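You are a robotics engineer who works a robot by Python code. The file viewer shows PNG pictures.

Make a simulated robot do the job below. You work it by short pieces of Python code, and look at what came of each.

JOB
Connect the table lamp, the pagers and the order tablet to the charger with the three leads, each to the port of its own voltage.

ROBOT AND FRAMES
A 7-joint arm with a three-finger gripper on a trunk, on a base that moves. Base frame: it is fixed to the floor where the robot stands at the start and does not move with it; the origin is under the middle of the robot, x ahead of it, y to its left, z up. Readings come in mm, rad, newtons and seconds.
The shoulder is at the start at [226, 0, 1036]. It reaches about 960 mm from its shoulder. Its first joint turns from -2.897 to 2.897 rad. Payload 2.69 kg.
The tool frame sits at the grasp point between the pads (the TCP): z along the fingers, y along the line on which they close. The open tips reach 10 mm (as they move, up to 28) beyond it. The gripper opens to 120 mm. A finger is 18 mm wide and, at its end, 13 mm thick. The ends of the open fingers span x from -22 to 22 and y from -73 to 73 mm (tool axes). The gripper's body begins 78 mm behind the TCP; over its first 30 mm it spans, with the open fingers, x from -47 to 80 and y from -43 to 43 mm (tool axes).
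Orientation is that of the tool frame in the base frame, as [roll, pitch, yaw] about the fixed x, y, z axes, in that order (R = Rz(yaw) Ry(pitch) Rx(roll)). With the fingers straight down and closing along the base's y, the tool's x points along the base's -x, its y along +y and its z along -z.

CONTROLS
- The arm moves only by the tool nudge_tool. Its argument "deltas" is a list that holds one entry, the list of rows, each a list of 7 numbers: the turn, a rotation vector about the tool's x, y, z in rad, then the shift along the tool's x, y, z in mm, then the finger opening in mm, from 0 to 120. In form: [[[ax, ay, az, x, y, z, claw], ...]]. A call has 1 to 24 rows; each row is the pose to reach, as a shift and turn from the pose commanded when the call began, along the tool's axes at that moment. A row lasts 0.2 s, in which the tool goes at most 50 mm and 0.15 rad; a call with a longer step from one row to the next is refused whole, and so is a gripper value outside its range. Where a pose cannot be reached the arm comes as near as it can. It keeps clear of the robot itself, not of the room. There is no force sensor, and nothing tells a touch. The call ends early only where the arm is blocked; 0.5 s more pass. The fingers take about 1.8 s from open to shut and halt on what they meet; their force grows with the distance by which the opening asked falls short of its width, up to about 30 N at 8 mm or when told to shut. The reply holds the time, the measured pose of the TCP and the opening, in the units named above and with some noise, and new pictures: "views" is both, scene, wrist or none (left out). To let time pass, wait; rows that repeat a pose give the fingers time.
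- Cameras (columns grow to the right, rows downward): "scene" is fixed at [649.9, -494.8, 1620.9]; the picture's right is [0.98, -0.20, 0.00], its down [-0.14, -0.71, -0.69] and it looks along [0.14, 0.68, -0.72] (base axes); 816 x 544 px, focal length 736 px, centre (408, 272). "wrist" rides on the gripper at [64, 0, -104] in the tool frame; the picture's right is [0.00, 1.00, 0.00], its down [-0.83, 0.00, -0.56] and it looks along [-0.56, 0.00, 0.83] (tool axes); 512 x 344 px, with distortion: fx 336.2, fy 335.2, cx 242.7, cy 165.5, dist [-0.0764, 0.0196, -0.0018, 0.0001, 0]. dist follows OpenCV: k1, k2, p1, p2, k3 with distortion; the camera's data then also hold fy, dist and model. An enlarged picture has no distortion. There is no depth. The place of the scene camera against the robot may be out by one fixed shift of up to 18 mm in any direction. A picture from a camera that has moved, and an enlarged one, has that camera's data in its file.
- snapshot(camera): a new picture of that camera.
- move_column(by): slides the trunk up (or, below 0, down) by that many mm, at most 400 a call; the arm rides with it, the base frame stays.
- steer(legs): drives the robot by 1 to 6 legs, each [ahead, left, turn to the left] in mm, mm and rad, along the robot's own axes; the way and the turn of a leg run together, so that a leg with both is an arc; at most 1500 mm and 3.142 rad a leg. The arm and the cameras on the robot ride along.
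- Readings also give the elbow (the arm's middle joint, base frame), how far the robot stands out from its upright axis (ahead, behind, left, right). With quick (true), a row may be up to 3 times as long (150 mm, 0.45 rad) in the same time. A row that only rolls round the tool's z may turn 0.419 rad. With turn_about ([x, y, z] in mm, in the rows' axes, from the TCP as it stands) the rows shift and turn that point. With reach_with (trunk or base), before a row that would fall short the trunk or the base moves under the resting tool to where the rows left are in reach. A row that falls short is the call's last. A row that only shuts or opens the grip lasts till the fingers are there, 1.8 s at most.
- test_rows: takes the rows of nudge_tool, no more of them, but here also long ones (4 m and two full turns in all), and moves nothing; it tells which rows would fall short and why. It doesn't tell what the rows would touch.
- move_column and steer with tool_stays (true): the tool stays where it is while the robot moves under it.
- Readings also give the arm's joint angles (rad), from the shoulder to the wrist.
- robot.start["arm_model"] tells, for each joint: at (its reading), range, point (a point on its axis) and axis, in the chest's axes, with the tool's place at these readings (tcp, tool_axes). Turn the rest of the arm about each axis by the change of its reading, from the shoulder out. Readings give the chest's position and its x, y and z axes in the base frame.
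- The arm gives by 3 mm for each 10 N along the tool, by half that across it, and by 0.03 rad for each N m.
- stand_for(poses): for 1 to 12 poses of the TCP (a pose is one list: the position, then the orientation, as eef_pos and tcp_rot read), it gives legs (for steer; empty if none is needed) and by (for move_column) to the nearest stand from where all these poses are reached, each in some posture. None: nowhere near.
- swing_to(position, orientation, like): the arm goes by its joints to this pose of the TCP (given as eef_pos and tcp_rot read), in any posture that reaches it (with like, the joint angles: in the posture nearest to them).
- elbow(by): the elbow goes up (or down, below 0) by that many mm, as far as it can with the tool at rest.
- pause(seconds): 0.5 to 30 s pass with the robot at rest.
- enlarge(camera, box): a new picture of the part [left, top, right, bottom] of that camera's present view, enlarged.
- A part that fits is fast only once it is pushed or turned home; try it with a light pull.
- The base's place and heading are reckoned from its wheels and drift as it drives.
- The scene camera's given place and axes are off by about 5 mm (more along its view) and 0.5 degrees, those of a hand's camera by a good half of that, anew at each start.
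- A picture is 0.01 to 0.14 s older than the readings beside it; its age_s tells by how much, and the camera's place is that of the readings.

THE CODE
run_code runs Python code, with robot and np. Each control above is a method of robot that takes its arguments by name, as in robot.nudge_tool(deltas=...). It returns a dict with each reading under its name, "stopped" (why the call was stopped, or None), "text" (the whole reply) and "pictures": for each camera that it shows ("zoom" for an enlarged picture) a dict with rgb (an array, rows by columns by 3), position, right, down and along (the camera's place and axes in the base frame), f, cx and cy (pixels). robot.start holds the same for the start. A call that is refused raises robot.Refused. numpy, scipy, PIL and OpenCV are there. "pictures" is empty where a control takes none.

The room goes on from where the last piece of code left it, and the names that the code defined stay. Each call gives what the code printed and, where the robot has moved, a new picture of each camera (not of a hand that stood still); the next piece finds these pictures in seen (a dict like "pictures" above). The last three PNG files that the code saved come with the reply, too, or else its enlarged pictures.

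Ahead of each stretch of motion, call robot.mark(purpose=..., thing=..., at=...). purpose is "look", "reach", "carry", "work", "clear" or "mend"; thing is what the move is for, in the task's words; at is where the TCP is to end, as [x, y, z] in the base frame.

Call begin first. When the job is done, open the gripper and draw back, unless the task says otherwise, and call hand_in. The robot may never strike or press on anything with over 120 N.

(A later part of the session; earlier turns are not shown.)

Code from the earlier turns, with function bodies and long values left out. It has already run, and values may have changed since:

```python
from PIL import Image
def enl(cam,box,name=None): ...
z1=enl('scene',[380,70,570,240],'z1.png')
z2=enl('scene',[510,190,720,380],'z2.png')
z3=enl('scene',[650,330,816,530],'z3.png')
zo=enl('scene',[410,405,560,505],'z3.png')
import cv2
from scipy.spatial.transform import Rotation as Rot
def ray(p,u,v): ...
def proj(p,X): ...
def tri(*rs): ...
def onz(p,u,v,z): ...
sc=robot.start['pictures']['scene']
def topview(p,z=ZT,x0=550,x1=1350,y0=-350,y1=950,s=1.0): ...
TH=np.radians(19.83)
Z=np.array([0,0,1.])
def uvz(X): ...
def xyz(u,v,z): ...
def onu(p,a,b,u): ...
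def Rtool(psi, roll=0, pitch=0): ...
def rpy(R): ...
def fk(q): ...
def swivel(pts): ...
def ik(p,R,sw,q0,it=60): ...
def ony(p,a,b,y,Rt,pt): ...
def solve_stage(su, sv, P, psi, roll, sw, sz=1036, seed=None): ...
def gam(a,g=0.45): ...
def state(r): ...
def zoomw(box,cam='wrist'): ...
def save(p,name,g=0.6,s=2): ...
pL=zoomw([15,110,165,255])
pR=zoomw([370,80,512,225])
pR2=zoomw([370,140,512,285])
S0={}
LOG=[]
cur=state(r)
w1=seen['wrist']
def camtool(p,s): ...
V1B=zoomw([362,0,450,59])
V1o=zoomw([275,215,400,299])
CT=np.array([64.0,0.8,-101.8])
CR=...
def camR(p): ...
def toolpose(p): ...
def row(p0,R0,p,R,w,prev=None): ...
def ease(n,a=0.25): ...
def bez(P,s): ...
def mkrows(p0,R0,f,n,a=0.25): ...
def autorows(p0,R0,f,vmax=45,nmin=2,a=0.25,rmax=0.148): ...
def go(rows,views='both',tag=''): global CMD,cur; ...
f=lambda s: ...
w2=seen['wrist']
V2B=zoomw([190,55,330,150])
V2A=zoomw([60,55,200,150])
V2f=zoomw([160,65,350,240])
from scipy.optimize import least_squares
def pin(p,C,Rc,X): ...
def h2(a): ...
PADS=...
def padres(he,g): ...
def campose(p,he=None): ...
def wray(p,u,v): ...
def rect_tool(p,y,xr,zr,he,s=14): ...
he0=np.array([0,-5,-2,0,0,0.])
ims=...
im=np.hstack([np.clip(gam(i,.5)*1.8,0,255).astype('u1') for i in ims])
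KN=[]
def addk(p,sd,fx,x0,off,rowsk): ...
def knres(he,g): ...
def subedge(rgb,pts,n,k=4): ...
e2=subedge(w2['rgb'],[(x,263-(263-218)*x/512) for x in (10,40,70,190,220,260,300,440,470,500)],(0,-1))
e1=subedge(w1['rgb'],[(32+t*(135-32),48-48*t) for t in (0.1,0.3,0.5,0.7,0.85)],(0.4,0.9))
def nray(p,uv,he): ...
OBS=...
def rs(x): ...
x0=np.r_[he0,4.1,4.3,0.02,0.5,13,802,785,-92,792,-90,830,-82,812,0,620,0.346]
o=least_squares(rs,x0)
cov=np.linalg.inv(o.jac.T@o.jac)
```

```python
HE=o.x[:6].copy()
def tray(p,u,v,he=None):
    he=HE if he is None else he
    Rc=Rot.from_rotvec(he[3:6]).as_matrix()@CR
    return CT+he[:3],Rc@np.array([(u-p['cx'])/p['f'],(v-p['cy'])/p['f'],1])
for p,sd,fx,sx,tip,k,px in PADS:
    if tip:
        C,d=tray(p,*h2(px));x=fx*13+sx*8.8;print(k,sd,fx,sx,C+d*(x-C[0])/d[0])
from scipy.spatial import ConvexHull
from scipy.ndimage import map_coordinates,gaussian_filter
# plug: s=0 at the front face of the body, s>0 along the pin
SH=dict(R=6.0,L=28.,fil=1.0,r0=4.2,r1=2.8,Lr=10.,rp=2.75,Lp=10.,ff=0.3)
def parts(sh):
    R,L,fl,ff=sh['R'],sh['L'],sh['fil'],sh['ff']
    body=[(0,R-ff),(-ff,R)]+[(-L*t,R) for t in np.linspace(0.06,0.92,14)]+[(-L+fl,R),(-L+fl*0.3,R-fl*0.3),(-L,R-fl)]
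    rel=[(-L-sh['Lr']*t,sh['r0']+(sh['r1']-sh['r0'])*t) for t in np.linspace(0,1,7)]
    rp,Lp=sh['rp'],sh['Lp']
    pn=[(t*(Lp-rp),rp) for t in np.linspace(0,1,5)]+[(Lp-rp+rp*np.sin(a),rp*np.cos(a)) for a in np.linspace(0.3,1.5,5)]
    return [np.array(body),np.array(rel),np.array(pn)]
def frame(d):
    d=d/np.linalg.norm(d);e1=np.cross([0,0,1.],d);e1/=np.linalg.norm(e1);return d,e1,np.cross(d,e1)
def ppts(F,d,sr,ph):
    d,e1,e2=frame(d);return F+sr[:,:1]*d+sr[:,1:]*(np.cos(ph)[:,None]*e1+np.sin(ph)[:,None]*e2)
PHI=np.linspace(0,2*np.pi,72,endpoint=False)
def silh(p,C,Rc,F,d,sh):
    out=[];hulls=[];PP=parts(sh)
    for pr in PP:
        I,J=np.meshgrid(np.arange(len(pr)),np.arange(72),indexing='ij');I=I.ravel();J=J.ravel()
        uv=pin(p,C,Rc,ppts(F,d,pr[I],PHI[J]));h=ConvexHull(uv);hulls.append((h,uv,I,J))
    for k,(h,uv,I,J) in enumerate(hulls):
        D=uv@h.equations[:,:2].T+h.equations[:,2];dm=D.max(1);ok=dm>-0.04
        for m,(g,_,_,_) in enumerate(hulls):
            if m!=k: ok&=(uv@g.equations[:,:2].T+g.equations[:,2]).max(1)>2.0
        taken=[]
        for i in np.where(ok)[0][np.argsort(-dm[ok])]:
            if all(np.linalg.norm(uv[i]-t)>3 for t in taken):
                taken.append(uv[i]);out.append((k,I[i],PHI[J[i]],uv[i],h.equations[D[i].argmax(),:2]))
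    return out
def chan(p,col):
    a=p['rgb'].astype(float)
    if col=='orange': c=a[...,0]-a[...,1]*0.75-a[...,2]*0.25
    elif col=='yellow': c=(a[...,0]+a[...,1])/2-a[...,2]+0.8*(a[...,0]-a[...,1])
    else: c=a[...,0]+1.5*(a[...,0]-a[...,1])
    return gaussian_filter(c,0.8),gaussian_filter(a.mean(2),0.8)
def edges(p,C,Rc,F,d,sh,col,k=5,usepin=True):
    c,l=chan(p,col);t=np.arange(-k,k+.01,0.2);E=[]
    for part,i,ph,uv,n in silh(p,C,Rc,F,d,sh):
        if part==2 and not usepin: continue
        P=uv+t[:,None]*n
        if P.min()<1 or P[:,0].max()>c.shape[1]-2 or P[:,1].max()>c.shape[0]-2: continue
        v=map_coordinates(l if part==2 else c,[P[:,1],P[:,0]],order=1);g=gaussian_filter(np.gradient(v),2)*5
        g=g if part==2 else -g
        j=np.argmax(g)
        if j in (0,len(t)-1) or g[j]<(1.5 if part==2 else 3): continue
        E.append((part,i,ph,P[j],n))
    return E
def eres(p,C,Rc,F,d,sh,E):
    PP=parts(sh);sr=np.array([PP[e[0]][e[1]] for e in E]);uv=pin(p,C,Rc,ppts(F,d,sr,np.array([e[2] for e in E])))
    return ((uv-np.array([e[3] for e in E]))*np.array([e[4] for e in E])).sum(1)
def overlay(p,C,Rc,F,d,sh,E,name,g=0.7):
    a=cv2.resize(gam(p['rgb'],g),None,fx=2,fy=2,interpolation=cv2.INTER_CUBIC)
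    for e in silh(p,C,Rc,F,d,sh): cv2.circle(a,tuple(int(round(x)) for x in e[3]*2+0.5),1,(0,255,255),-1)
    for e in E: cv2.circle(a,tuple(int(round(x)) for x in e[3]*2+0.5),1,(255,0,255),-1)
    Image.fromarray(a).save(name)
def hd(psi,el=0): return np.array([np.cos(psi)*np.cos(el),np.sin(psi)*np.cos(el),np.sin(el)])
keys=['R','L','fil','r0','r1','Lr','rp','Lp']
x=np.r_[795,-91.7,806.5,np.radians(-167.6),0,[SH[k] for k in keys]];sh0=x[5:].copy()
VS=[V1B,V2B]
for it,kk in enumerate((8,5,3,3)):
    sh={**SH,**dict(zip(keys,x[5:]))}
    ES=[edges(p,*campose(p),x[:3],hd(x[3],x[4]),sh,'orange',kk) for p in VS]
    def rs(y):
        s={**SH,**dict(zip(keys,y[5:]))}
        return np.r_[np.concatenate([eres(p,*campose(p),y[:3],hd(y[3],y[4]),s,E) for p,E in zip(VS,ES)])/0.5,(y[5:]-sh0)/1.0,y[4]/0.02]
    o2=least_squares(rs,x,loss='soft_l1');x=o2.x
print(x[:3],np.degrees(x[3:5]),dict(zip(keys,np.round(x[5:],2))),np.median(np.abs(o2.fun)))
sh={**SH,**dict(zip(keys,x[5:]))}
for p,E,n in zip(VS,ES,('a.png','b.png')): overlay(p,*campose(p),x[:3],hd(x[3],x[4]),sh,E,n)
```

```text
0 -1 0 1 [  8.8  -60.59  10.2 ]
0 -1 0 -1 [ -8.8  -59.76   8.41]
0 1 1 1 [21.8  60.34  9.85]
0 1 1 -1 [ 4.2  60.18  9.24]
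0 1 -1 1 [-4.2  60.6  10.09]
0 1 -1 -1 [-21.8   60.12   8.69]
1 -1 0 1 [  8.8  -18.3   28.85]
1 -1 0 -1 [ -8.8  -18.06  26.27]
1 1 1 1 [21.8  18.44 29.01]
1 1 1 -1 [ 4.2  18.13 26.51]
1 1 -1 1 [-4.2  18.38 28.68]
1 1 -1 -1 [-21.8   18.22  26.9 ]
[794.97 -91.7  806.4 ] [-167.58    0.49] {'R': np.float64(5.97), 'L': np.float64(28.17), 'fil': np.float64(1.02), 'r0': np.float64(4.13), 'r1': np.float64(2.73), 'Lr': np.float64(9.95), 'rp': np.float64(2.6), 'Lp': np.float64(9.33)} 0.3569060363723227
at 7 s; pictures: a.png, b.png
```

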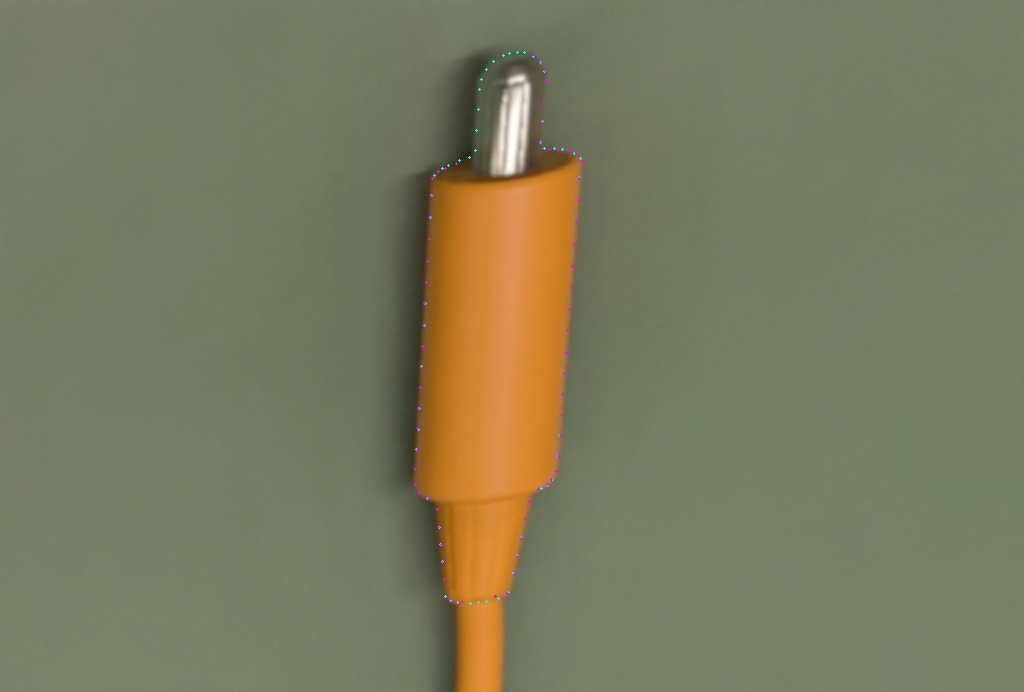

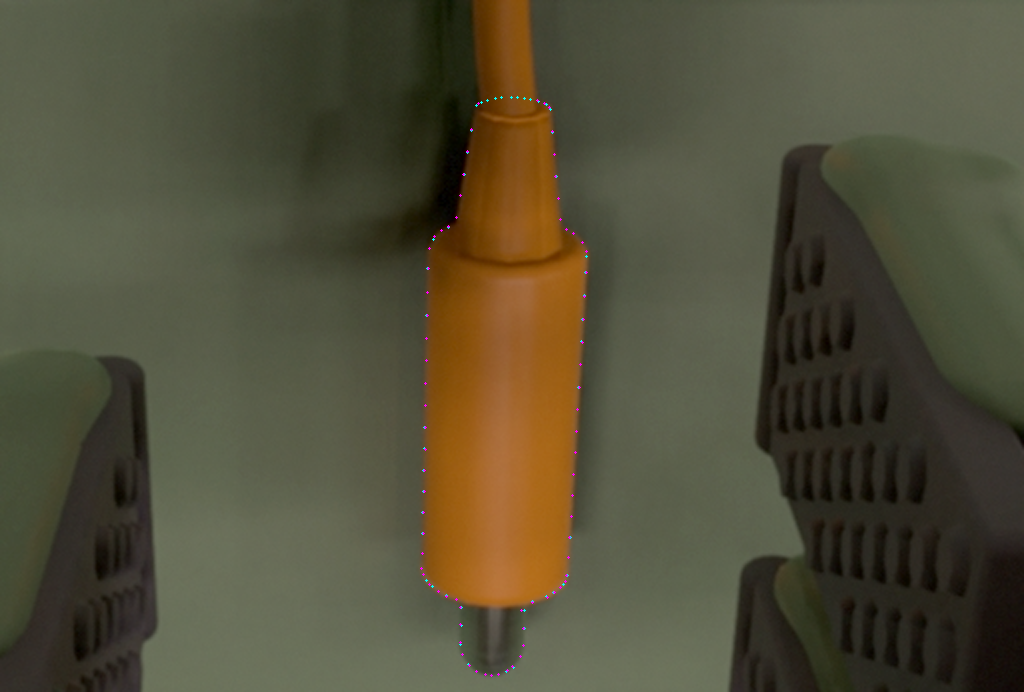

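```python
SH.update(R=5.98,L=28.15,fil=1.0,r0=4.13,r1=2.73,Lr=9.95,rp=2.65,Lp=9.4)
FB=x[:3].copy();dB=hd(x[3]);psiB=x[3]
ZC=806.4
def here():
    p=robot.snapshot(camera='wrist')['pictures']['wrist'];return toolpose(p)
def slerp(R0,R1,s): return Rot.from_rotvec(Rot.from_matrix(R1@R0.T).as_rotvec()*s).as_matrix()@R0
pg=FB-23.2*dB;pg[2]=ZC+22.6
CMD=here();p0,R0=CMD;Rg=Rtool(psiB)
f=lambda s:(bez([p0,[pg[0],pg[1],p0[2]-15],pg],s),slerp(R0,Rg,min(1,1.5*s)),36+(25-36)*min(1,2*s))
rows=autorows(p0,R0,f,vmax=14,a=0.4);print(len(rows),pg)
robot.mark(purpose='reach',thing='orange lead, first plug',at=[float(a) for a in pg])
r=go(rows,tag='downB')
def zoom_on(X,half=70,w=None):
    w=robot.snapshot(camera='wrist')['pictures']['wrist'] if w is None else w
    C,Rc=campose(w);q=dict(w);q.update(position=C,right=Rc[:,0],down=Rc[:,1],along=Rc[:,2])
    a,b=proj(q,X);hv=half*344/512
    a=np.clip(a,half,512-half);b=np.clip(b,hv,344-hv)
    return zoomw([a-half,b-hv,a+half,b+hv])
def fitplug(views,F,psi,col,el=0.,elsig=0.02,zfix=None,zsig=1.0,ks=(10,6,3,3),name=None,usepin=True,intool=False):
    x=np.r_[F,psi,el]
    cams=[(CT+HE[:3],Rot.from_rotvec(HE[3:6]).as_matrix()@CR) if intool else campose(p) for p in views]
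    for kk in ks:
        ES=[edges(p,*c,x[:3],hd(x[3],x[4]),SH,col,kk,usepin) for p,c in zip(views,cams)]
        def rs(y):
            return np.r_[np.concatenate([eres(p,*c,y[:3],hd(y[3],y[4]),SH,E) for p,c,E in zip(views,cams,ES)])/0.4,(y[4]-el)/elsig,0 if zfix is None else (y[2]-zfix)/zsig]
        o=least_squares(rs,x,loss='cauchy');x=o.x
    sd=np.sqrt(np.diag(np.linalg.inv(o.jac.T@o.jac)))
    print('plug',x[:3],'deg',np.degrees(x[3:]),'sd',sd[:3],np.degrees(sd[3:]),'n',[len(E) for E in ES],'med',np.round(np.median(np.abs(o.fun)),2))
    if name: overlay(views[-1],*cams[-1],x[:3],hd(x[3],x[4]),SH,ES[-1],name)
    return x
V3B=zoom_on(FB-14*dB,85)
x1=fitplug([V3B],FB,psiB,'orange',name='a.png');x2=fitplug([V2B,V3B],FB,psiB,'orange');x3=fitplug([V2B],FB,psiB,'orange')
t,R=toolpose(V3B);print('in tool',R.T@(x1[:3]-t),R.T@(x2[:3]-t))
```

```text
5 [817.63 -86.71 829.  ]
downB t 8.8 stopped None w 24.9 q [ 1.22  1.84 -1.55  2.51 -1.4   1.36  1.07]
  cmd [817.63 -86.71 829.  ] eef [818.  -86.6 829.5] via cam [818.77 -84.9  829.77] rot err(mrad) [ 3.15 -6.24 -7.38]
plug [796.06 -90.25 806.8 ] deg [-167.71   -0.22] sd [0.13 0.05 0.21] [0.06 0.34] n [75] med 0.53
plug [795.   -91.7  806.34] deg [-167.57    0.06] sd [0.11 0.04 0.2 ] [0.06 0.34] n [77, 8] med 0.58
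plug [795.09 -91.65 806.53] deg [-167.61    0.25] sd [0.14 0.06 0.28] [0.06 0.42] n [78] med 0.58
in tool [-23.48   0.55  22.81] [-24.83   1.75  23.26]
at 9 s; pictures: scene, wrist, a.png
```

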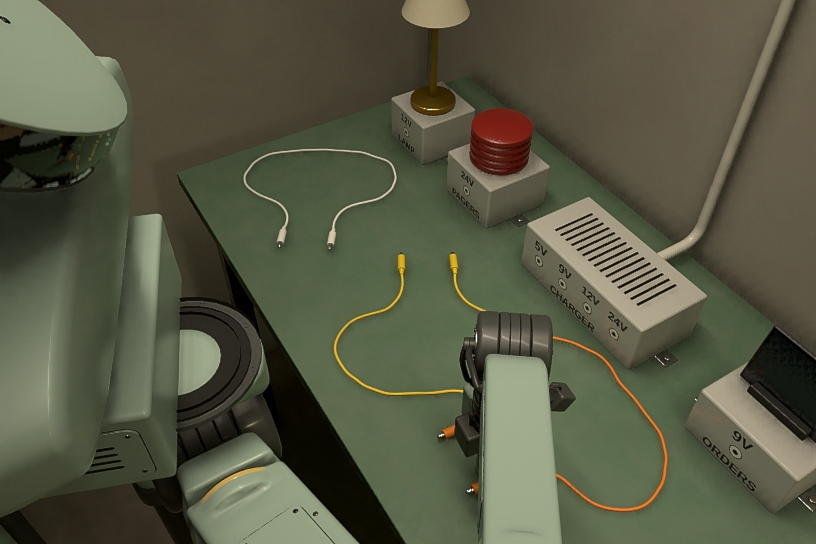

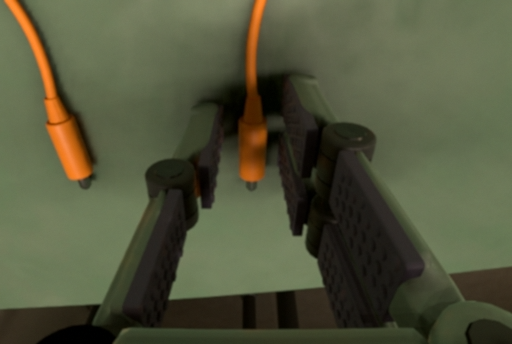

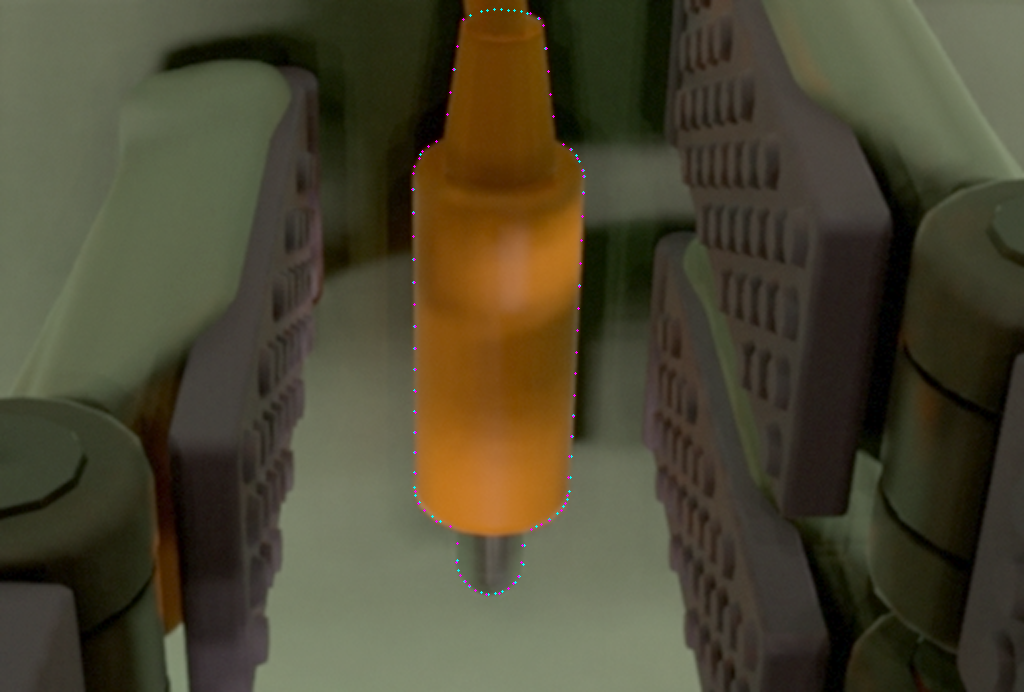

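```python
HIST=[]
def go(rows,views='both',tag=''):
    global cur,CMD
    r=robot.nudge_tool(deltas=[rows],views=views);cur=state(r);LOG.append((tag,r))
    p0,R0=CMD;CMD=(p0+R0@np.array(rows[-1][3:6]),R0@Rot.from_rotvec(rows[-1][:3]).as_matrix())
    p,R=toolpose(r['pictures']['wrist']);pc,Rc=CMD
    e1=Rc.T@(cur['p']-pc);e2=Rc.T@(p-pc);r1=1000*Rot.from_matrix(Rc.T@cur['R']).as_rotvec();r2=1000*Rot.from_matrix(Rc.T@R).as_rotvec()
    HIST.append((tag,pc,Rc,e1,e2,r1,r2))
    print(tag,'t',r['time'],'stopped',r['stopped'],'w',cur['w'],'q',cur['q'],'trunk',r['trunk travel left (down, up)'])
    print('  cmd',pc,'uvz',uvz(pc),'| in tool axes: eef-cmd',e1,'cam-cmd',e2,'| mrad',r1,r2)
    return r
robot.mark(purpose='reach',thing='orange lead, first plug',at=[float(a) for a in CMD[0]])
r=go([[0,0,0,0,0,0,0]],tag='closeB')
def inhand(col,x0=None,name='a.png',ks=(12,7,4,3),usepin=True):
    x0=np.array([-23.4,0,22.8,np.pi,0]) if x0 is None else x0
    w=robot.snapshot(camera='wrist')['pictures']['wrist'];t,R=toolpose(w)
    p=zoom_on(t+R@(x0[:3]+[11,0,0]),95,w)
    x=fitplug([p],x0[:3],x0[3],col,el=x0[4],elsig=0.05,name=name,intool=True,ks=ks,usepin=usepin)
    return x,p
xh,ph=inhand('orange')
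```

```text
closeB t 9.7 stopped None w 12.1 q [ 1.22  1.84 -1.55  2.51 -1.4   1.36  1.07] trunk [-613.0, 0.0]
  cmd [817.63 -86.71 829.  ] uvz [ 739.73 -358.93  829.  ] | in tool axes: eef-cmd [ 0.46  0.09 -0.2 ] cam-cmd [ 1.63 -1.49 -0.46] | mrad [2.56 8.01 7.7 ] [1.61 7.01 7.31]
plug [-23.35  -0.2   22.19] deg [180.51   0.08] sd [0.19 0.04 0.27] [0.08 0.38] n [67] med 0.81
at 10 s; pictures: scene, wrist, a.png
```

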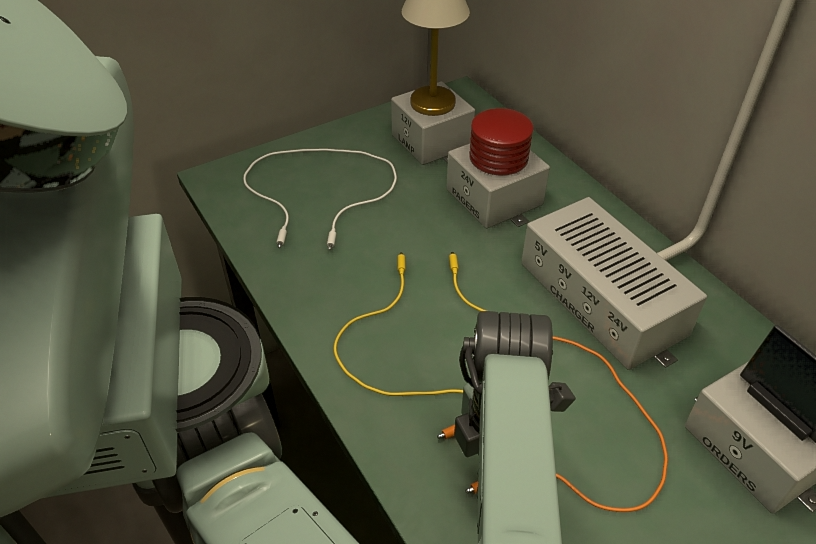

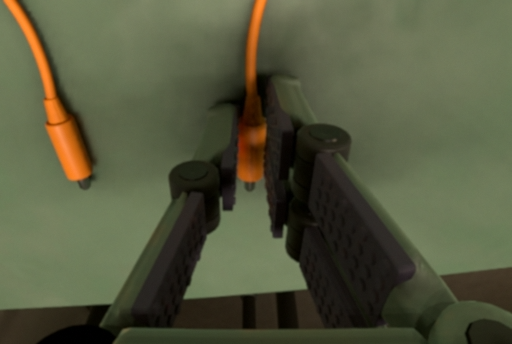

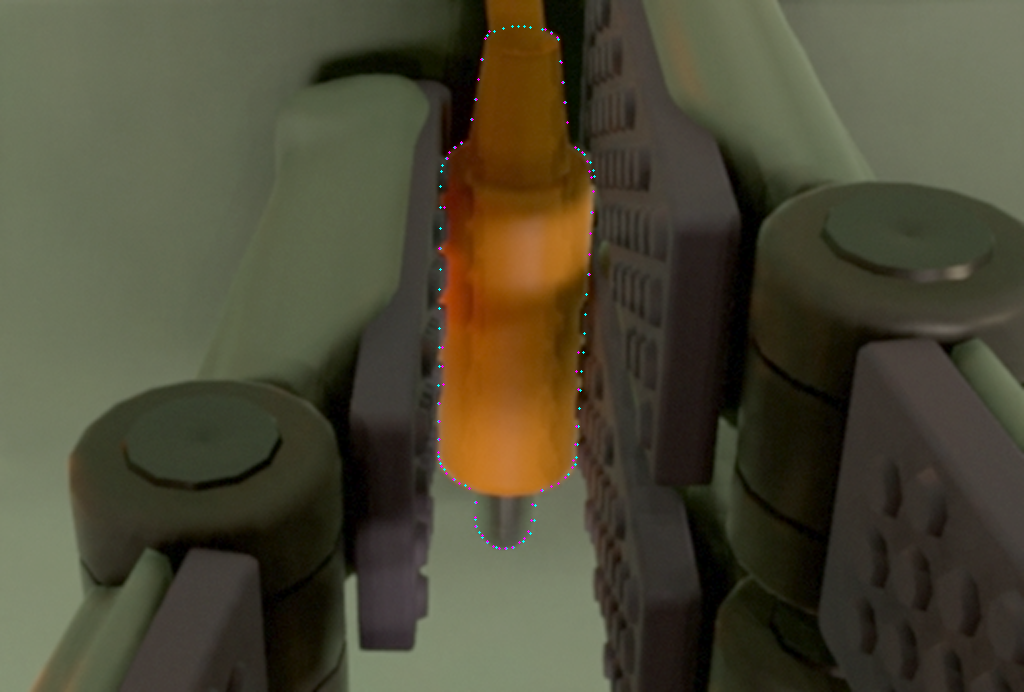

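```python
C,d=wray(V2A,*h2((450,566)));FA=C+d*(ZC-C[2])/d[2]
xA=fitplug([V2A],FA,np.radians(196),'orange',zfix=ZC,zsig=0.5)
def ringpts(p,C,Rc,X,n,rad,k=5,N=48):
    l=gaussian_filter(p['rgb'].astype(float).mean(2),0.7);n_,e1,e2=frame(n);out=[];t=np.arange(-k,k+.01,0.2)
    for a in np.linspace(0,2*np.pi,N,endpoint=False):
        r=np.cos(a)*e1+np.sin(a)*e2;tn=-np.sin(a)*e1+np.cos(a)*e2
        uv,uv2=pin(p,C,Rc,[X+rad*r,X+rad*r+0.1*tn]);tt=(uv2-uv)/np.linalg.norm(uv2-uv);nn=np.array([tt[1],-tt[0]])
        P=uv+t[:,None]*nn
        if P.min()<1 or P[:,0].max()>l.shape[1]-2 or P[:,1].max()>l.shape[0]-2: continue
        v=map_coordinates(l,[P[:,1],P[:,0]],order=3);c=gaussian_filter(v,3,order=2)*25/(v.mean()+5)
        j=np.argmax(c)
        if j<3 or j>len(t)-4 or c[j]<0.03: continue
        out.append((a,P[j],nn))
    return out
def ringres(p,C,Rc,X,n,rad,E):
    n_,e1,e2=frame(n);a=np.array([e[0] for e in E])
    uv=pin(p,C,Rc,X+rad*(np.cos(a)[:,None]*e1+np.sin(a)[:,None]*e2))
    return ((uv-np.array([e[1] for e in E]))*np.array([e[2] for e in E])).sum(1)
def holepx(p,uv,r=14):
    l=gaussian_filter(p['rgb'].astype(float).mean(2),0.8);a,b=[int(round(x)) for x in uv]
    s=l[max(b-r,0):b+r+1,max(a-r,0):a+r+1];g=gaussian_filter(s,3);j=np.unravel_index(g.argmin(),g.shape)
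    th=(s[j]+np.percentile(s,85))/2
    from scipy.ndimage import label
    L,_=label(s<th);ys,xs=np.nonzero(L==L[j]);return np.array([xs.mean()+max(a-r,0),ys.mean()+max(b-r,0)])
HP={n:holepx(S0[n],(408,272),24) for n in ('lamp','pag','5','9','12','24','ord')};print(HP)
hpo=holepx(V1o,(243,153));print(hpo)
SC0=np.array(sc['position'],float);SR0=camR(sc)
def scam(x): return SC0+x[:3],Rot.from_rotvec(x[3:6]).as_matrix()@SR0
def sray(p,uv,x):
    C,Rc=scam(x);return C,Rc@np.array([(uv[0]-p['cx'])/p['f'],(uv[1]-p['cy'])/p['f'],1])
def atz(r,z): return r[0]+r[1]*(z-r[0][2])/r[1][2]
dA=hd(xA[3]);names=list(HP)
def rs(x):
    th,u,zp=x[6:9];n=hd(th);out=[]
    for uv,X in [((500,398),FB-38.1*dB),((341,461),FB),((331,98),xA[:3]-38.1*dA),((184,162),xA[:3])]:
        out+=list((atz(sray(zo,uv,x),ZC)-X)[:2]/0.8)
    P={k:atz(sray(S0[k],HP[k],x),zp) for k in names}
    out+=[(P[k]@n-u)/0.7 for k in names]
    out+=list((atz(wray(V1o,*hpo),zp)-P['ord'])[:2]/1.5)
    for p,uv in [(z2,(141,213)),(z2,(447,514)),(z1,(143,207)),(z1,(240,303)),(z1,(318,382)),(z1,(445,506)),(z3,(459,263)),(z3,(699,499))]:
        out.append((atz(sray(p,uv,x),ZC-6)@n-u)/1.5)
    for uv in [(178,174),(404,543)]: out.append((atz(sray(sc,uv,x),ZC-6)@n-x[9])/2)
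    for p,E in ((w1,e1),(w2,e2)):
        for uv in E[::2]: out.append((atz(nray(p,uv,HE),ZC-6)@n-x[9])/1.5)
    return np.r_[out,x[:3]/15,x[3:6]/0.008]
o3=least_squares(rs,np.r_[0,0,-18,0,0,0,TH,1000,840,616]);XS=o3.x
np.set_printoptions(precision=4);print(XS,np.sqrt(np.diag(np.linalg.inv(o3.jac.T@o3.jac))));np.set_printoptions(precision=2);print(o3.fun)
TH=XS[6];U=hd(TH);V=np.cross(Z,U);print(np.degrees(TH))
PORT={k:atz(sray(S0[k],HP[k],XS),XS[8]) for k in names}
for k in names: print(k,PORT[k],uvz(PORT[k]))
# ring radius from the hand camera's view
C,Rc=campose(V1o);X=atz(wray(V1o,*hpo),XS[8]);rad=8.5
for kk in (6,3):
    E=ringpts(V1o,C,Rc,X,U,rad,kk);oo=least_squares(lambda y:ringres(V1o,C,Rc,np.r_[y[:2],XS[8]],U,y[2],E),np.r_[X[:2],rad]);X=np.r_[oo.x[:2],XS[8]];rad=oo.x[2]
print(X,rad,len(E),np.std(oo.fun))
```

```text
plug [777.83 -12.64 806.14] deg [196.52  -0.02] sd [0.16 0.08 0.26] [0.17 0.37] n [78] med 0.6
{'lamp': array([408.55, 266.09]), 'pag': array([410.02, 277.64]), '5': array([404.85, 272.51]), '9': array([408.55, 271.25]), '12': array([408.39, 273.28]), '24': array([405.32, 272.15]), 'ord': array([401.46, 273.24])}
[243.16 152.67]
[ -9.9443   6.1617  -7.3352   0.0032  -0.0005   0.0082   0.3551 996.4751 836.0317 614.9837] [5.4845 3.8599 4.5412 0.0043 0.0061 0.0032 0.0022 1.7126 0.8456 1.0732]
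[ 0.67 -0.01 -0.48  0.34  0.98 -0.35 -0.26  0.47  0.03  0.01 -0.04 -0.04 -0.03 -0.01 -0.09  0.55  0.49 -0.57  0.62 -0.17  0.07 -0.3   0.48 -0.31  0.54  0.09
 -1.64  0.03 -0.06 -0.18  0.4   0.31  0.23  0.3   0.15 -0.66  0.41 -0.49  0.4  -0.07  1.02]
20.343024919464174
lamp [844.42 588.96 836.03] [996.5  258.67 836.03]
pag [910.71 410.11 836.03] [996.48  67.94 836.03]
5 [976.74 231.92 836.03] [ 996.45 -122.1   836.03]
9 [995.63 181.   836.03] [ 996.45 -176.41  836.03]
12 [1014.52  130.07  836.03] [ 996.46 -230.73  836.03]
24 [1033.42   79.12  836.03] [ 996.47 -285.07  836.03]
ord [1106.56 -118.3   836.03] [ 996.41 -495.61  836.03]
[1107.61 -117.59  836.03] 8.710767596625708 48 0.06619726853252322
at 10 s; pictures: none, as the robot has not moved
```

```python
RR=8.71
def heading(R): return np.arctan2(-R[1,0],-R[0,0])
def carry_rows(xh,port,gap,dpsi,roll=0.,lift=25,ctrl=None,a=0.12,vmax=40,back=70):
    p0,R0=CMD;psi0=heading(R0);psi1=TH-(np.pi-xh[3])*0
    Re=Rtool(TH,roll)
    pe=port-U*(gap+SH['Lp'])-Re@xh[:3]
    c1=p0+Z*(pe[2]-p0[2]+lift+15);c2=pe-U*back+Z*lift*0.6 if ctrl is None else ctrl
    dp=(TH-psi0+np.pi-dpsi)%(2*np.pi)-np.pi+dpsi
    Rres=Rtool(psi0).T@R0
    def f(s):
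        sr=np.clip((s-0.15)/0.8,0,1);sr=sr*sr*(3-2*sr)
        return bez([p0,c1,c2,pe],s),Rtool(psi0+dp*s,roll*sr)@slerp(Rres,np.eye(3),s),0.
    return autorows(p0,R0,f,vmax=vmax,a=a),pe
rows,pe=carry_rows(xh,PORT['ord'],22,np.pi,a=0.08,back=150);print(len(rows),pe,uvz(pe),rows[0],rows[1])
t=robot.test_rows(deltas=[rows[:24]])['text'];print(t)
if len(rows)<=24 and t.startswith('every'):
    robot.mark(purpose='carry',thing='orange lead to the order tablet 9V port',at=[float(a) for a in pe])
    r=go(rows,tag='carryB')
```

```text
24 [1055.15 -137.15  858.22] [ 941.66 -495.41  858.22] [1.48147536495656e-17, -4.465378750269172e-18, -0.059344856351999306, 0.07127846696239638, 0.11729346874749752, -3.6654665755739866, 0.0] [4.843287991071182e-17, -1.4606739322747046e-17, -0.194000444115165, 0.7622200716140232, 1.2157346680417416, -11.315696380385814, 0.0]
every row is in reach
carryB t 15.0 stopped None w 12.1 q [ 0.92  1.62 -1.47  1.7  -1.51  1.66 -2.71] trunk [-613.0, 0.0]
  cmd [1055.15 -137.15  858.22] uvz [ 941.66 -495.41  858.22] | in tool axes: eef-cmd [ 2.42 -2.36  1.72] cam-cmd [ 0.41 -3.42  0.02] | mrad [ -1.56 -11.     5.45] [ -1.79 -10.94   4.12]
at 15 s; pictures: scene, wrist
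```

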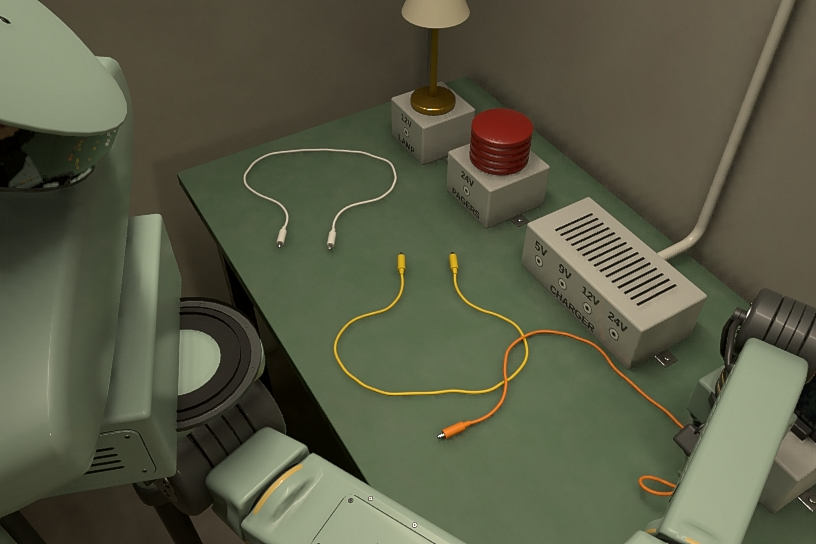

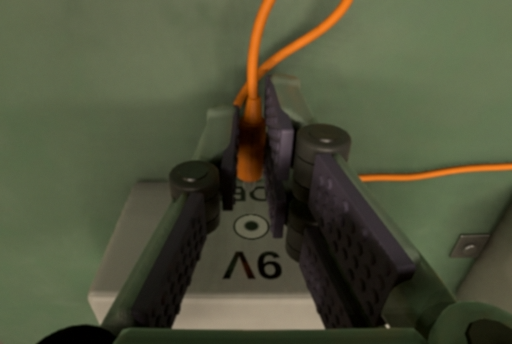

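```python
def tcam(): return CT+HE[:3],Rot.from_rotvec(HE[3:6]).as_matrix()@CR
def ring_overlay(p,C,Rc,X,n,rad,E,name,g=0.7):
    a=cv2.resize(gam(p['rgb'],g),None,fx=2,fy=2,interpolation=cv2.INTER_CUBIC);n_,e1,e2=frame(n)
    for an in np.linspace(0,2*np.pi,48,endpoint=False):
        uv=pin(p,C,Rc,X+rad*(np.cos(an)*e1+np.sin(an)*e2))[0];cv2.circle(a,tuple(int(round(x)) for x in uv*2+0.5),1,(0,255,255),-1)
    for e in E: cv2.circle(a,tuple(int(round(x)) for x in e[1]*2+0.5),1,(255,0,255),-1)
    cv2.drawMarker(a,tuple(int(round(x)) for x in pin(p,C,Rc,X)[0]*2+0.5),(255,255,0),0,10,1)
    Image.fromarray(a).save(name)
def portfit(Xw,name='b.png',byhole=True,half=48,Xt=None,ks=(10,5,3)):
    w=robot.snapshot(camera='wrist')['pictures']['wrist'];t,R=toolpose(w)
    X=R.T@(Xw-t) if Xt is None else np.array(Xt,float)
    p=zoom_on(t+R@X,half,w);C,Rc=tcam();n=R.T@U
    if byhole:
        uv=holepx(p,pin(p,C,Rc,X)[0],45);_,d=tray(p,*uv);X=C+d*((X-C)@Rc[:,2])
    for kk in ks:
        E=ringpts(p,C,Rc,X,n,RR,kk,72)
        oo=least_squares(lambda y:ringres(p,C,Rc,y,n,RR,E)/0.2,X,loss='cauchy');X=oo.x
    print('port in tool',X,'n',len(E),'med px',np.round(0.2*np.median(np.abs(oo.fun)),3),'sd',np.sqrt(np.diag(np.linalg.inv(oo.jac.T@oo.jac))),'| world',t+R@X,uvz(t+R@X))
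    ring_overlay(p,C,Rc,X,n,RR,E,name)
    return X,n,p,(t,R)
Xp,npn,pp1,tp1=portfit(PORT['ord'])
xh,ph=inhand('orange',xh)
pw=zoomw([70,165,440,344]);save(pw,'c.png',.8)
```

```text
port in tool [-58.31   1.14  24.44] n 72 med px 0.198 sd [0.07 0.01 0.08] | world [1110.55 -119.24  834.41] [ 999.83 -497.88  834.41]
plug [-25.31  -0.33  24.22] deg [181.56  -4.96] sd [0.37 0.05 0.39] [0.13 1.42] n [53] med 1.82
at 15 s; pictures: b.png, a.png, c.png
```

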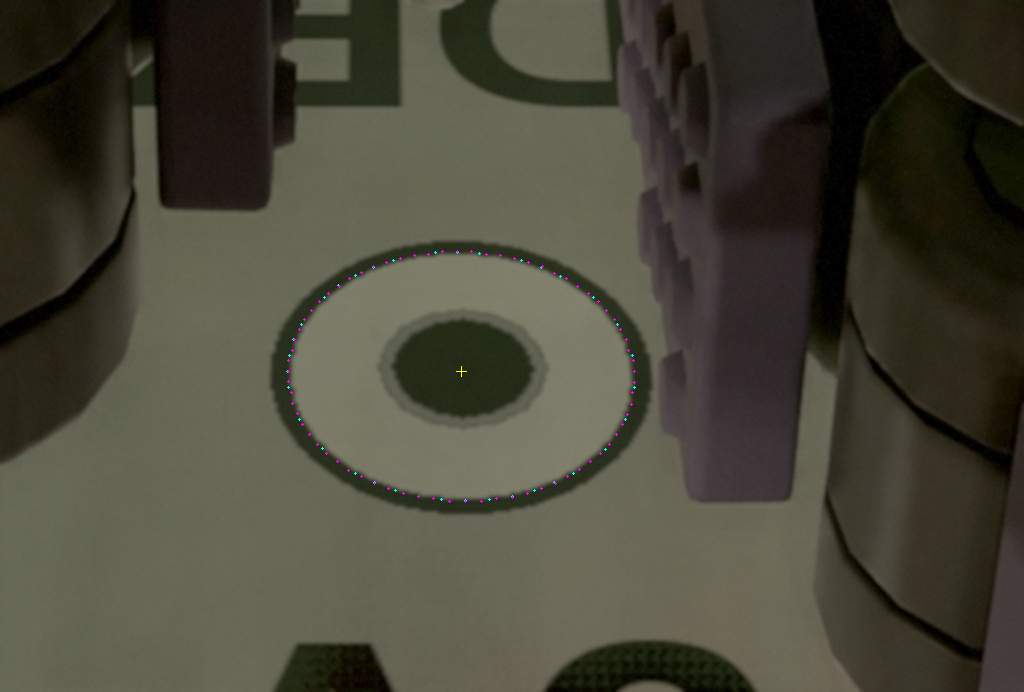

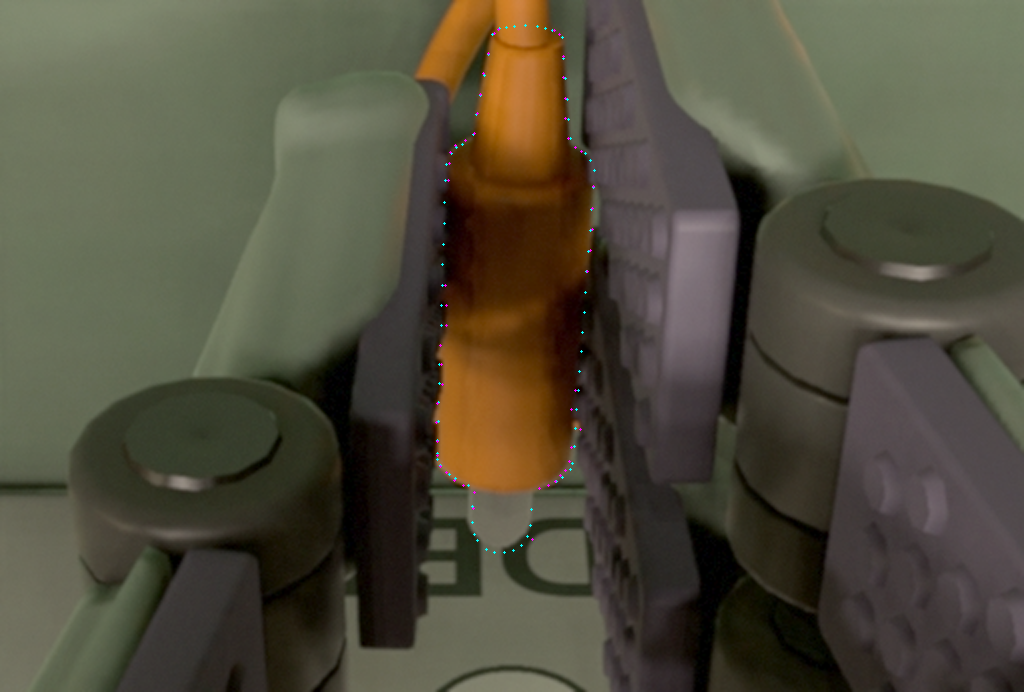

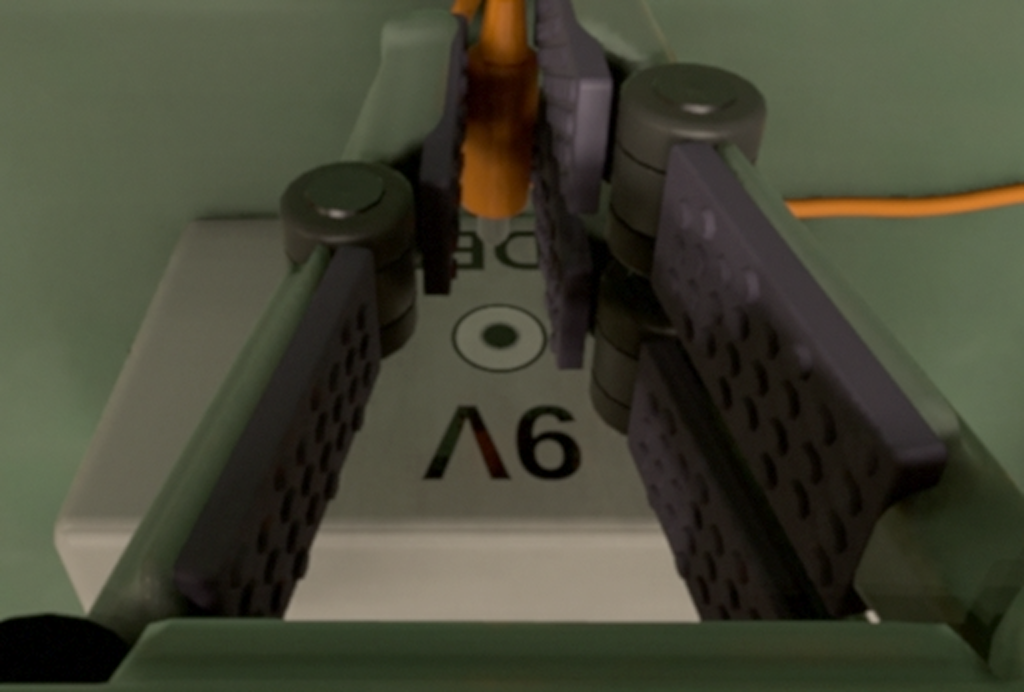

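```python
def rect_face(p,C,Rc,X,n,hw=(-30,30),hh=(-40,40),s=8):
    n_,e1,e2=frame(n)
    a,b=np.meshgrid(np.arange(hw[0],hw[1],1/s),np.arange(hh[0],hh[1],1/s))
    uv=pin(p,C,Rc,X-a.reshape(-1,1)*e1-b.reshape(-1,1)*e2).astype('f4')
    return cv2.remap(p['rgb'],uv[:,0].reshape(a.shape),uv[:,1].reshape(a.shape),cv2.INTER_CUBIC)
pm=zoomw([175,160,330,300])
X1=atz(wray(V1o,*hpo),836.0)
C2,d2=wray(pp1,*pin(pp1,*tcam(),Xp)[0]);X2=atz((C2,d2),836.0);print(uvz(X1),uvz(X2))
I1=rect_face(V1o,*campose(V1o),X1,U);I2=rect_face(pm,*campose(pm),X2,U)
Image.fromarray(gam(np.hstack([I1,I2]),.7)).save('a.png')
g1=I1.mean(2).astype('f4');g2=gaussian_filter(I2.mean(2),1.5).astype('f4')
mask=np.zeros(g1.shape,'u1');mask[60:410,160:320]=1;mask[60:200,110:370]=1
for nm,mk in (('ring+9V',mask),):
    W=np.eye(2,3,dtype='f4');cc,W=cv2.findTransformECC(g1,g2,W,cv2.MOTION_AFFINE,(3,200,1e-7),mk,3)
    np.set_printoptions(precision=4);print(nm,cc,W);np.set_printoptions(precision=2)
print('dist',np.linalg.norm(X1-campose(V1o)[0]),np.linalg.norm(X2-C2))
print([robot.snapshot(camera='wrist')['pictures']['wrist']['position'] for i in range(3)],seen['wrist']['position'])
C,d=wray(pw,*h2((235,218)));print('bottom edge',uvz(atz((C,d),800.4)))
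```

```text
[ 997.47 -495.21  836.  ] [ 998.26 -497.95  836.  ]
ring+9V 0.9864247903105167 [[ 1.0259  0.     -6.6169]
 [ 0.0038  1.0274 -7.9855]]
dist 505.80007957800075 177.12668963921732
[array([ 994.6, -162.3,  959.3]), array([ 994.6, -162.3,  959.3]), array([ 994.6, -162.3,  959.3])] [ 994.6 -162.3  959.3]
bottom edge [ 996.18 -557.17  800.4 ]
at 15 s; pictures: a.png
```

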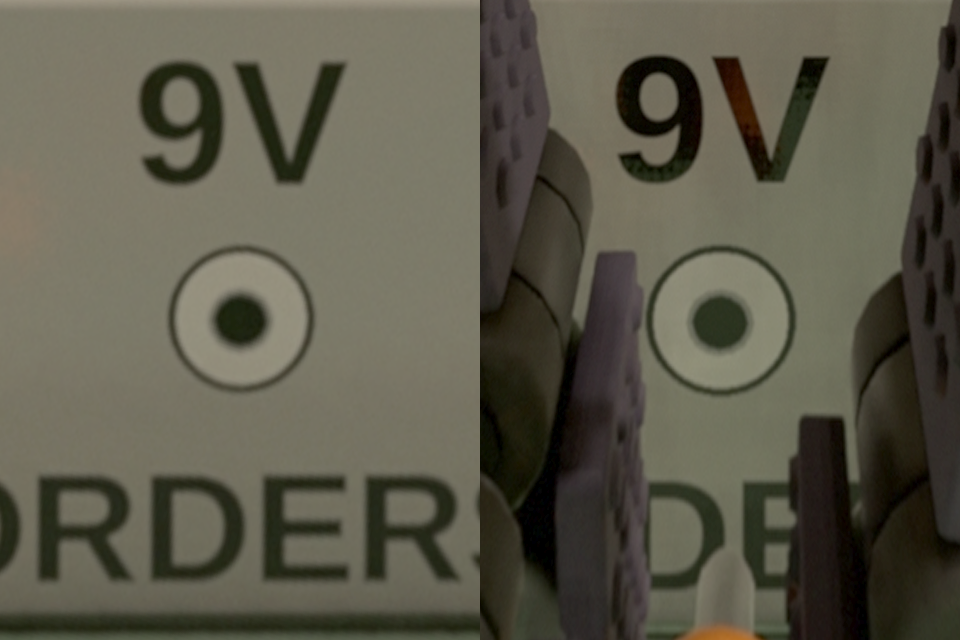

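```python
RR=8.6
def ringpts(p,C,Rc,X,n,rad,k=5,N=72):
    l=gaussian_filter(p['rgb'].astype(float).mean(2),0.6);n_,e1,e2=frame(n);out=[]
    for a in np.linspace(0,2*np.pi,N,endpoint=False):
        r=np.cos(a)*e1+np.sin(a)*e2;tn=-np.sin(a)*e1+np.cos(a)*e2
        uv,uv2,uv3=pin(p,C,Rc,[X+rad*r,X+rad*r+0.1*tn,X+(rad+0.4)*r]);tt=(uv2-uv)/np.linalg.norm(uv2-uv);nn=np.array([tt[1],-tt[0]])
        if nn@(uv3-uv)<0: nn=-nn
        hw=nn@(uv3-uv);m=int(round(hw/0.2));t=np.arange(-k-hw-3,k+hw+3,0.2)
        P=uv+t[:,None]*nn
        if P.min()<1 or P[:,0].max()>l.shape[1]-2 or P[:,1].max()>l.shape[0]-2: continue
        v=map_coordinates(l,[P[:,1],P[:,0]],order=3);g=gaussian_filter(v,2.5,order=1)*5/(v.mean()+5)
        sc_=np.minimum(-g[:-2*m],g[2*m:]*1.5);j=np.argmax(sc_)
        if sc_[j]<0.04 or j<6 or j>len(sc_)-7: continue
        def pk(y,c):
            i=c-5+np.argmax(y[c-5:c+6])
            den=y[i-1]-2*y[i]+y[i+1]
            return i+(0.5*(y[i-1]-y[i+1])/den if den<0 else 0)
        ji=pk(-g,j);jo=pk(g,j+2*m)
        out.append((a,uv+(t[0]+0.1*(ji+jo))*nn,nn))
    return out
Xp,npn,pp1,tp1=portfit(None,Xt=[-52,0.9,18])
def chan(p,col):
    a=gaussian_filter(p['rgb'].astype(float),(0.7,0.7,0));m=a.mean(2)
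    if col=='orange': c=a[...,0]-a[...,1]*0.75-a[...,2]*0.25
    elif col=='yellow': c=(a[...,0]+a[...,1])/2-a[...,2]+0.8*(a[...,0]-a[...,1])
    else: c=a[...,0]+1.5*(a[...,0]-a[...,1])
    return c,m
def inhand2(col,x0,name='a.png',ks=(4,3,2.5),zsig=0.15,elsig=0.004,usepin=True):
    w=robot.snapshot(camera='wrist')['pictures']['wrist'];t,R=toolpose(w)
    p=zoom_on(t+R@(x0[:3]+[11,0,0]),95,w)
    return fitplug([p],x0[:3],x0[3],col,el=x0[4],elsig=elsig,zfix=x0[2],zsig=zsig,name=name,intool=True,ks=ks,usepin=usepin),p
xh0=np.array([-23.35,-0.2,22.4,np.radians(180.5),0])
xh,ph=inhand2('orange',xh0)
print('normal in tool',np.degrees(np.arctan2(npn[1],npn[0])),np.degrees(np.arcsin(npn[2])))
# yaw from the box's top edge
pts=subedge(pw['rgb'],[(a,263) for a in (40,50,60,175,200,230,260,290,320)],(0,1),5);print(pts.T)
C,_=tcam();Q=np.array([C+tray(pw,*q)[1]*(Xp[2]-40-C[2])/tray(pw,*q)[1][2] for q in pts]);print('edge slope deg',np.degrees(np.polyfit(Q[:,1],Q[:,0],1)[0]),Q[:,0].mean())
```

```text
port in tool [-52.38   0.86  18.28] n 72 med px 0.151 sd [0.06 0.01 0.06] | world [1105.02 -121.59  840.5 ] [ 993.83 -498.15  840.5 ]
plug [-24.82  -0.35  23.64] deg [181.49  -3.52] sd [0.28 0.05 0.33] [0.11 1.  ] n [46] med 1.42
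normal in tool 179.76454883740135 0.6269002937555868
[[ 40.   50.   60.  175.  200.  230.  260.  290.  320. ]
 [266.4 266.8 266.6 266.5 266.5 266.3 266.9 266.6 266.6]]
edge slope deg 0.2417548485151919 -55.01655216742809
at 15 s; pictures: b.png, a.png
```

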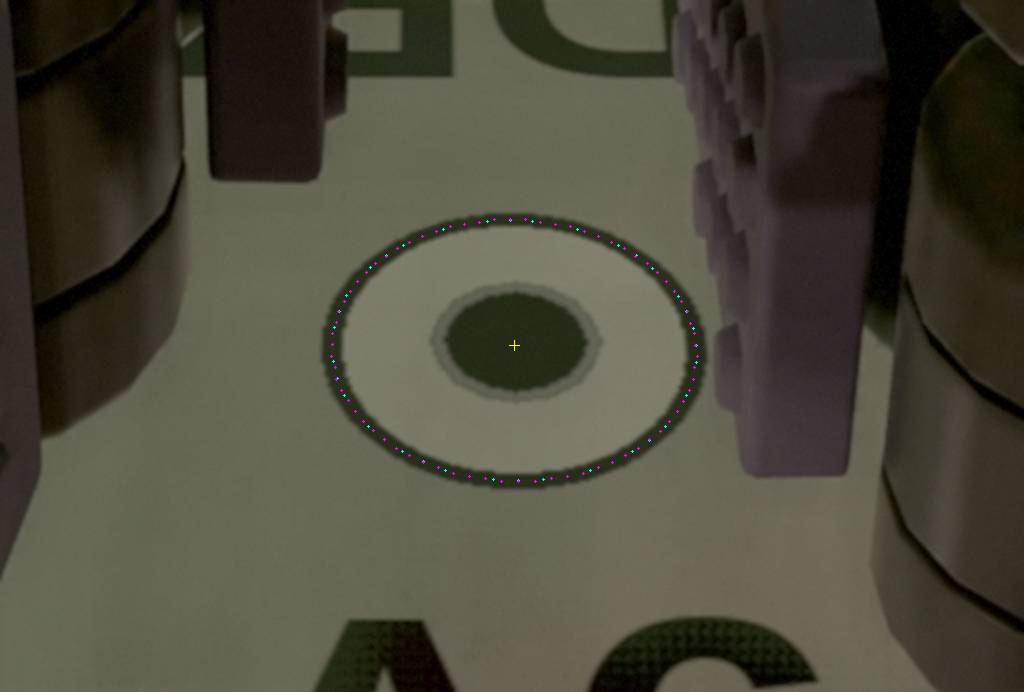

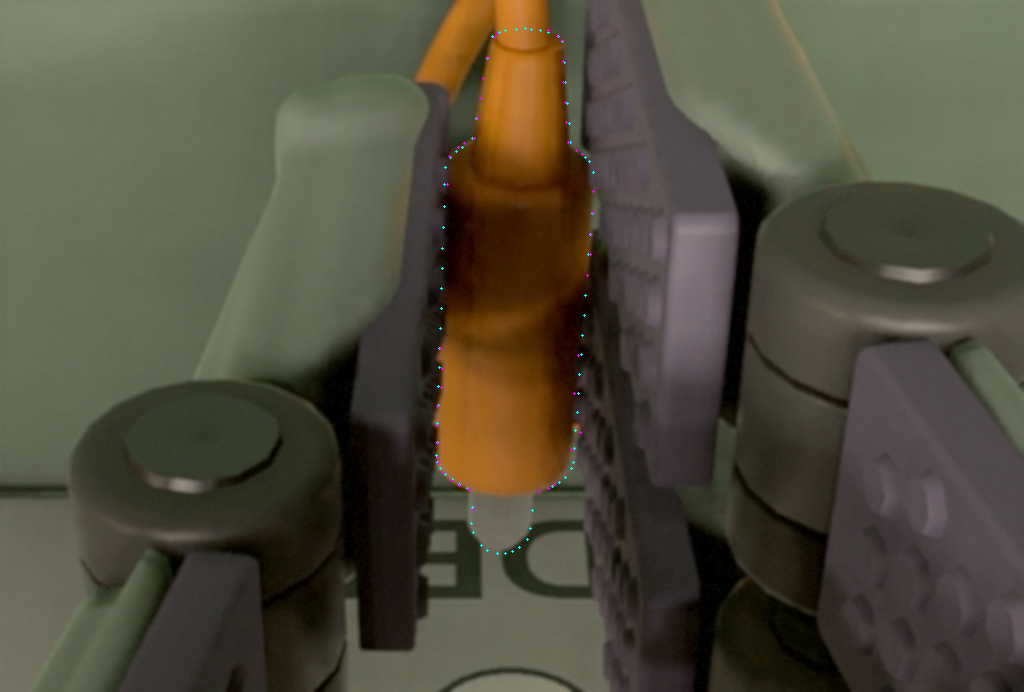

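```python
def fitplug(views,F,psi,col,el=0.,elsig=0.02,zfix=None,zsig=1.0,ks=(10,6,3,3),name=None,usepin=True,intool=False):
    x=np.r_[F,psi,el]
    cams=[tcam() if intool else campose(p) for p in views]
    for kk in ks:
        ES=[edges(p,*c,x[:3],hd(x[3],x[4]),SH,col,kk,usepin) for p,c in zip(views,cams)]
        def rs(y):
            e=np.concatenate([eres(p,*c,y[:3],hd(y[3],y[4]),SH,E) for p,c,E in zip(views,cams,ES)])/0.5
            return np.r_[np.sign(e)*np.sqrt(np.log1p(e*e)),(y[4]-el)/elsig,0 if zfix is None else (y[2]-zfix)/zsig]
        o=least_squares(rs,x);x=o.x
    print('plug',x[:3],'deg',np.degrees(x[3:]),'n',[len(E) for E in ES],'med',np.round(np.median(np.abs(o.fun)),2))
    if name: overlay(views[-1],*cams[-1],x[:3],hd(x[3],x[4]),SH,ES[-1],name)
    return x
xh,ph=inhand2('orange',xh0,zsig=0.05,elsig=0.002,name=None)
def align(xh,Xp,n,gap):
    d=hd(xh[3],xh[4]);ax=np.cross(d,n);rv=ax/np.linalg.norm(ax)*np.arcsin(np.linalg.norm(ax))
    t=Xp-n*(gap+SH['Lp'])-Rot.from_rotvec(rv).apply(xh[:3]);return rv,t
def offs(xh,Xp,n):
    tip=xh[:3]+hd(xh[3],xh[4])*SH['Lp'];e=Xp-tip;g=e@n
    print('gap %.2f'%g,'port minus pin (y,z)',(e-g*n)[1:],'angle err deg',np.degrees(np.cross(hd(xh[3],xh[4]),n))[1:]);return g
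offs(xh,Xp,npn)
def approach_rows(rv,t,n,w=0.,N=4):
    ax=(t@n)*n;lat=t-ax;rows=[]
    for s in ease(N,0.4):
        k=min(1,s*1.6);rows.append([float(a) for a in np.r_[rv*k,ax*s+lat*k,w]])
    return rows
rv,t=align(xh,Xp,npn,3.0);print(rv,t)
robot.mark(purpose='carry',thing='orange lead to the order tablet 9V port',at=[float(a) for a in CMD[0]+CMD[1]@t])
r=go(approach_rows(rv,t,npn),tag='nearB')
Xp,npn,pp2,tp2=portfit(None,Xt=xh[:3]+hd(xh[3])*(SH['Lp']+3),byhole=False,ks=(14,6,3))
xh,ph=inhand2('orange',xh,zsig=0.05,elsig=0.002);offs(xh,Xp,npn)
```

```text
plug [-23.59  -0.63  22.41] deg [181.74  -0.01] n [43] med 0.87
gap 19.36 port minus pin (y,z) [ 1.69 -4.34] angle err deg [ 0.63 -1.98]
[-0.    0.01 -0.03] [-16.64   0.61  -4.53]
nearB t 16.2 stopped None w 12.1 q [ 0.87  1.63 -1.47  1.62 -1.5   1.67 -2.76] trunk [-613.0, 0.0]
  cmd [1070.54 -130.79  862.75] uvz [ 958.3  -494.79  862.75] | in tool axes: eef-cmd [ 1.86 -2.6   0.17] cam-cmd [-0.25 -2.11  0.88] | mrad [ -2.11 -11.03   7.  ] [-2.38 -8.88  6.92]
port in tool [-35.33  -0.89  22.37] n 49 med px 0.178 sd [0.12 0.02 0.15] | world [1104.6  -120.25  839.41] [ 993.9  -496.75  839.41]
plug [-23.59  -0.55  22.44] deg [181.7    0.02] n [45] med 0.75
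gap 2.35 port minus pin (y,z) [ 0.   -0.06] angle err deg [-0.15 -0.11]
at 16 s; pictures: scene, wrist, b.png, a.png
```

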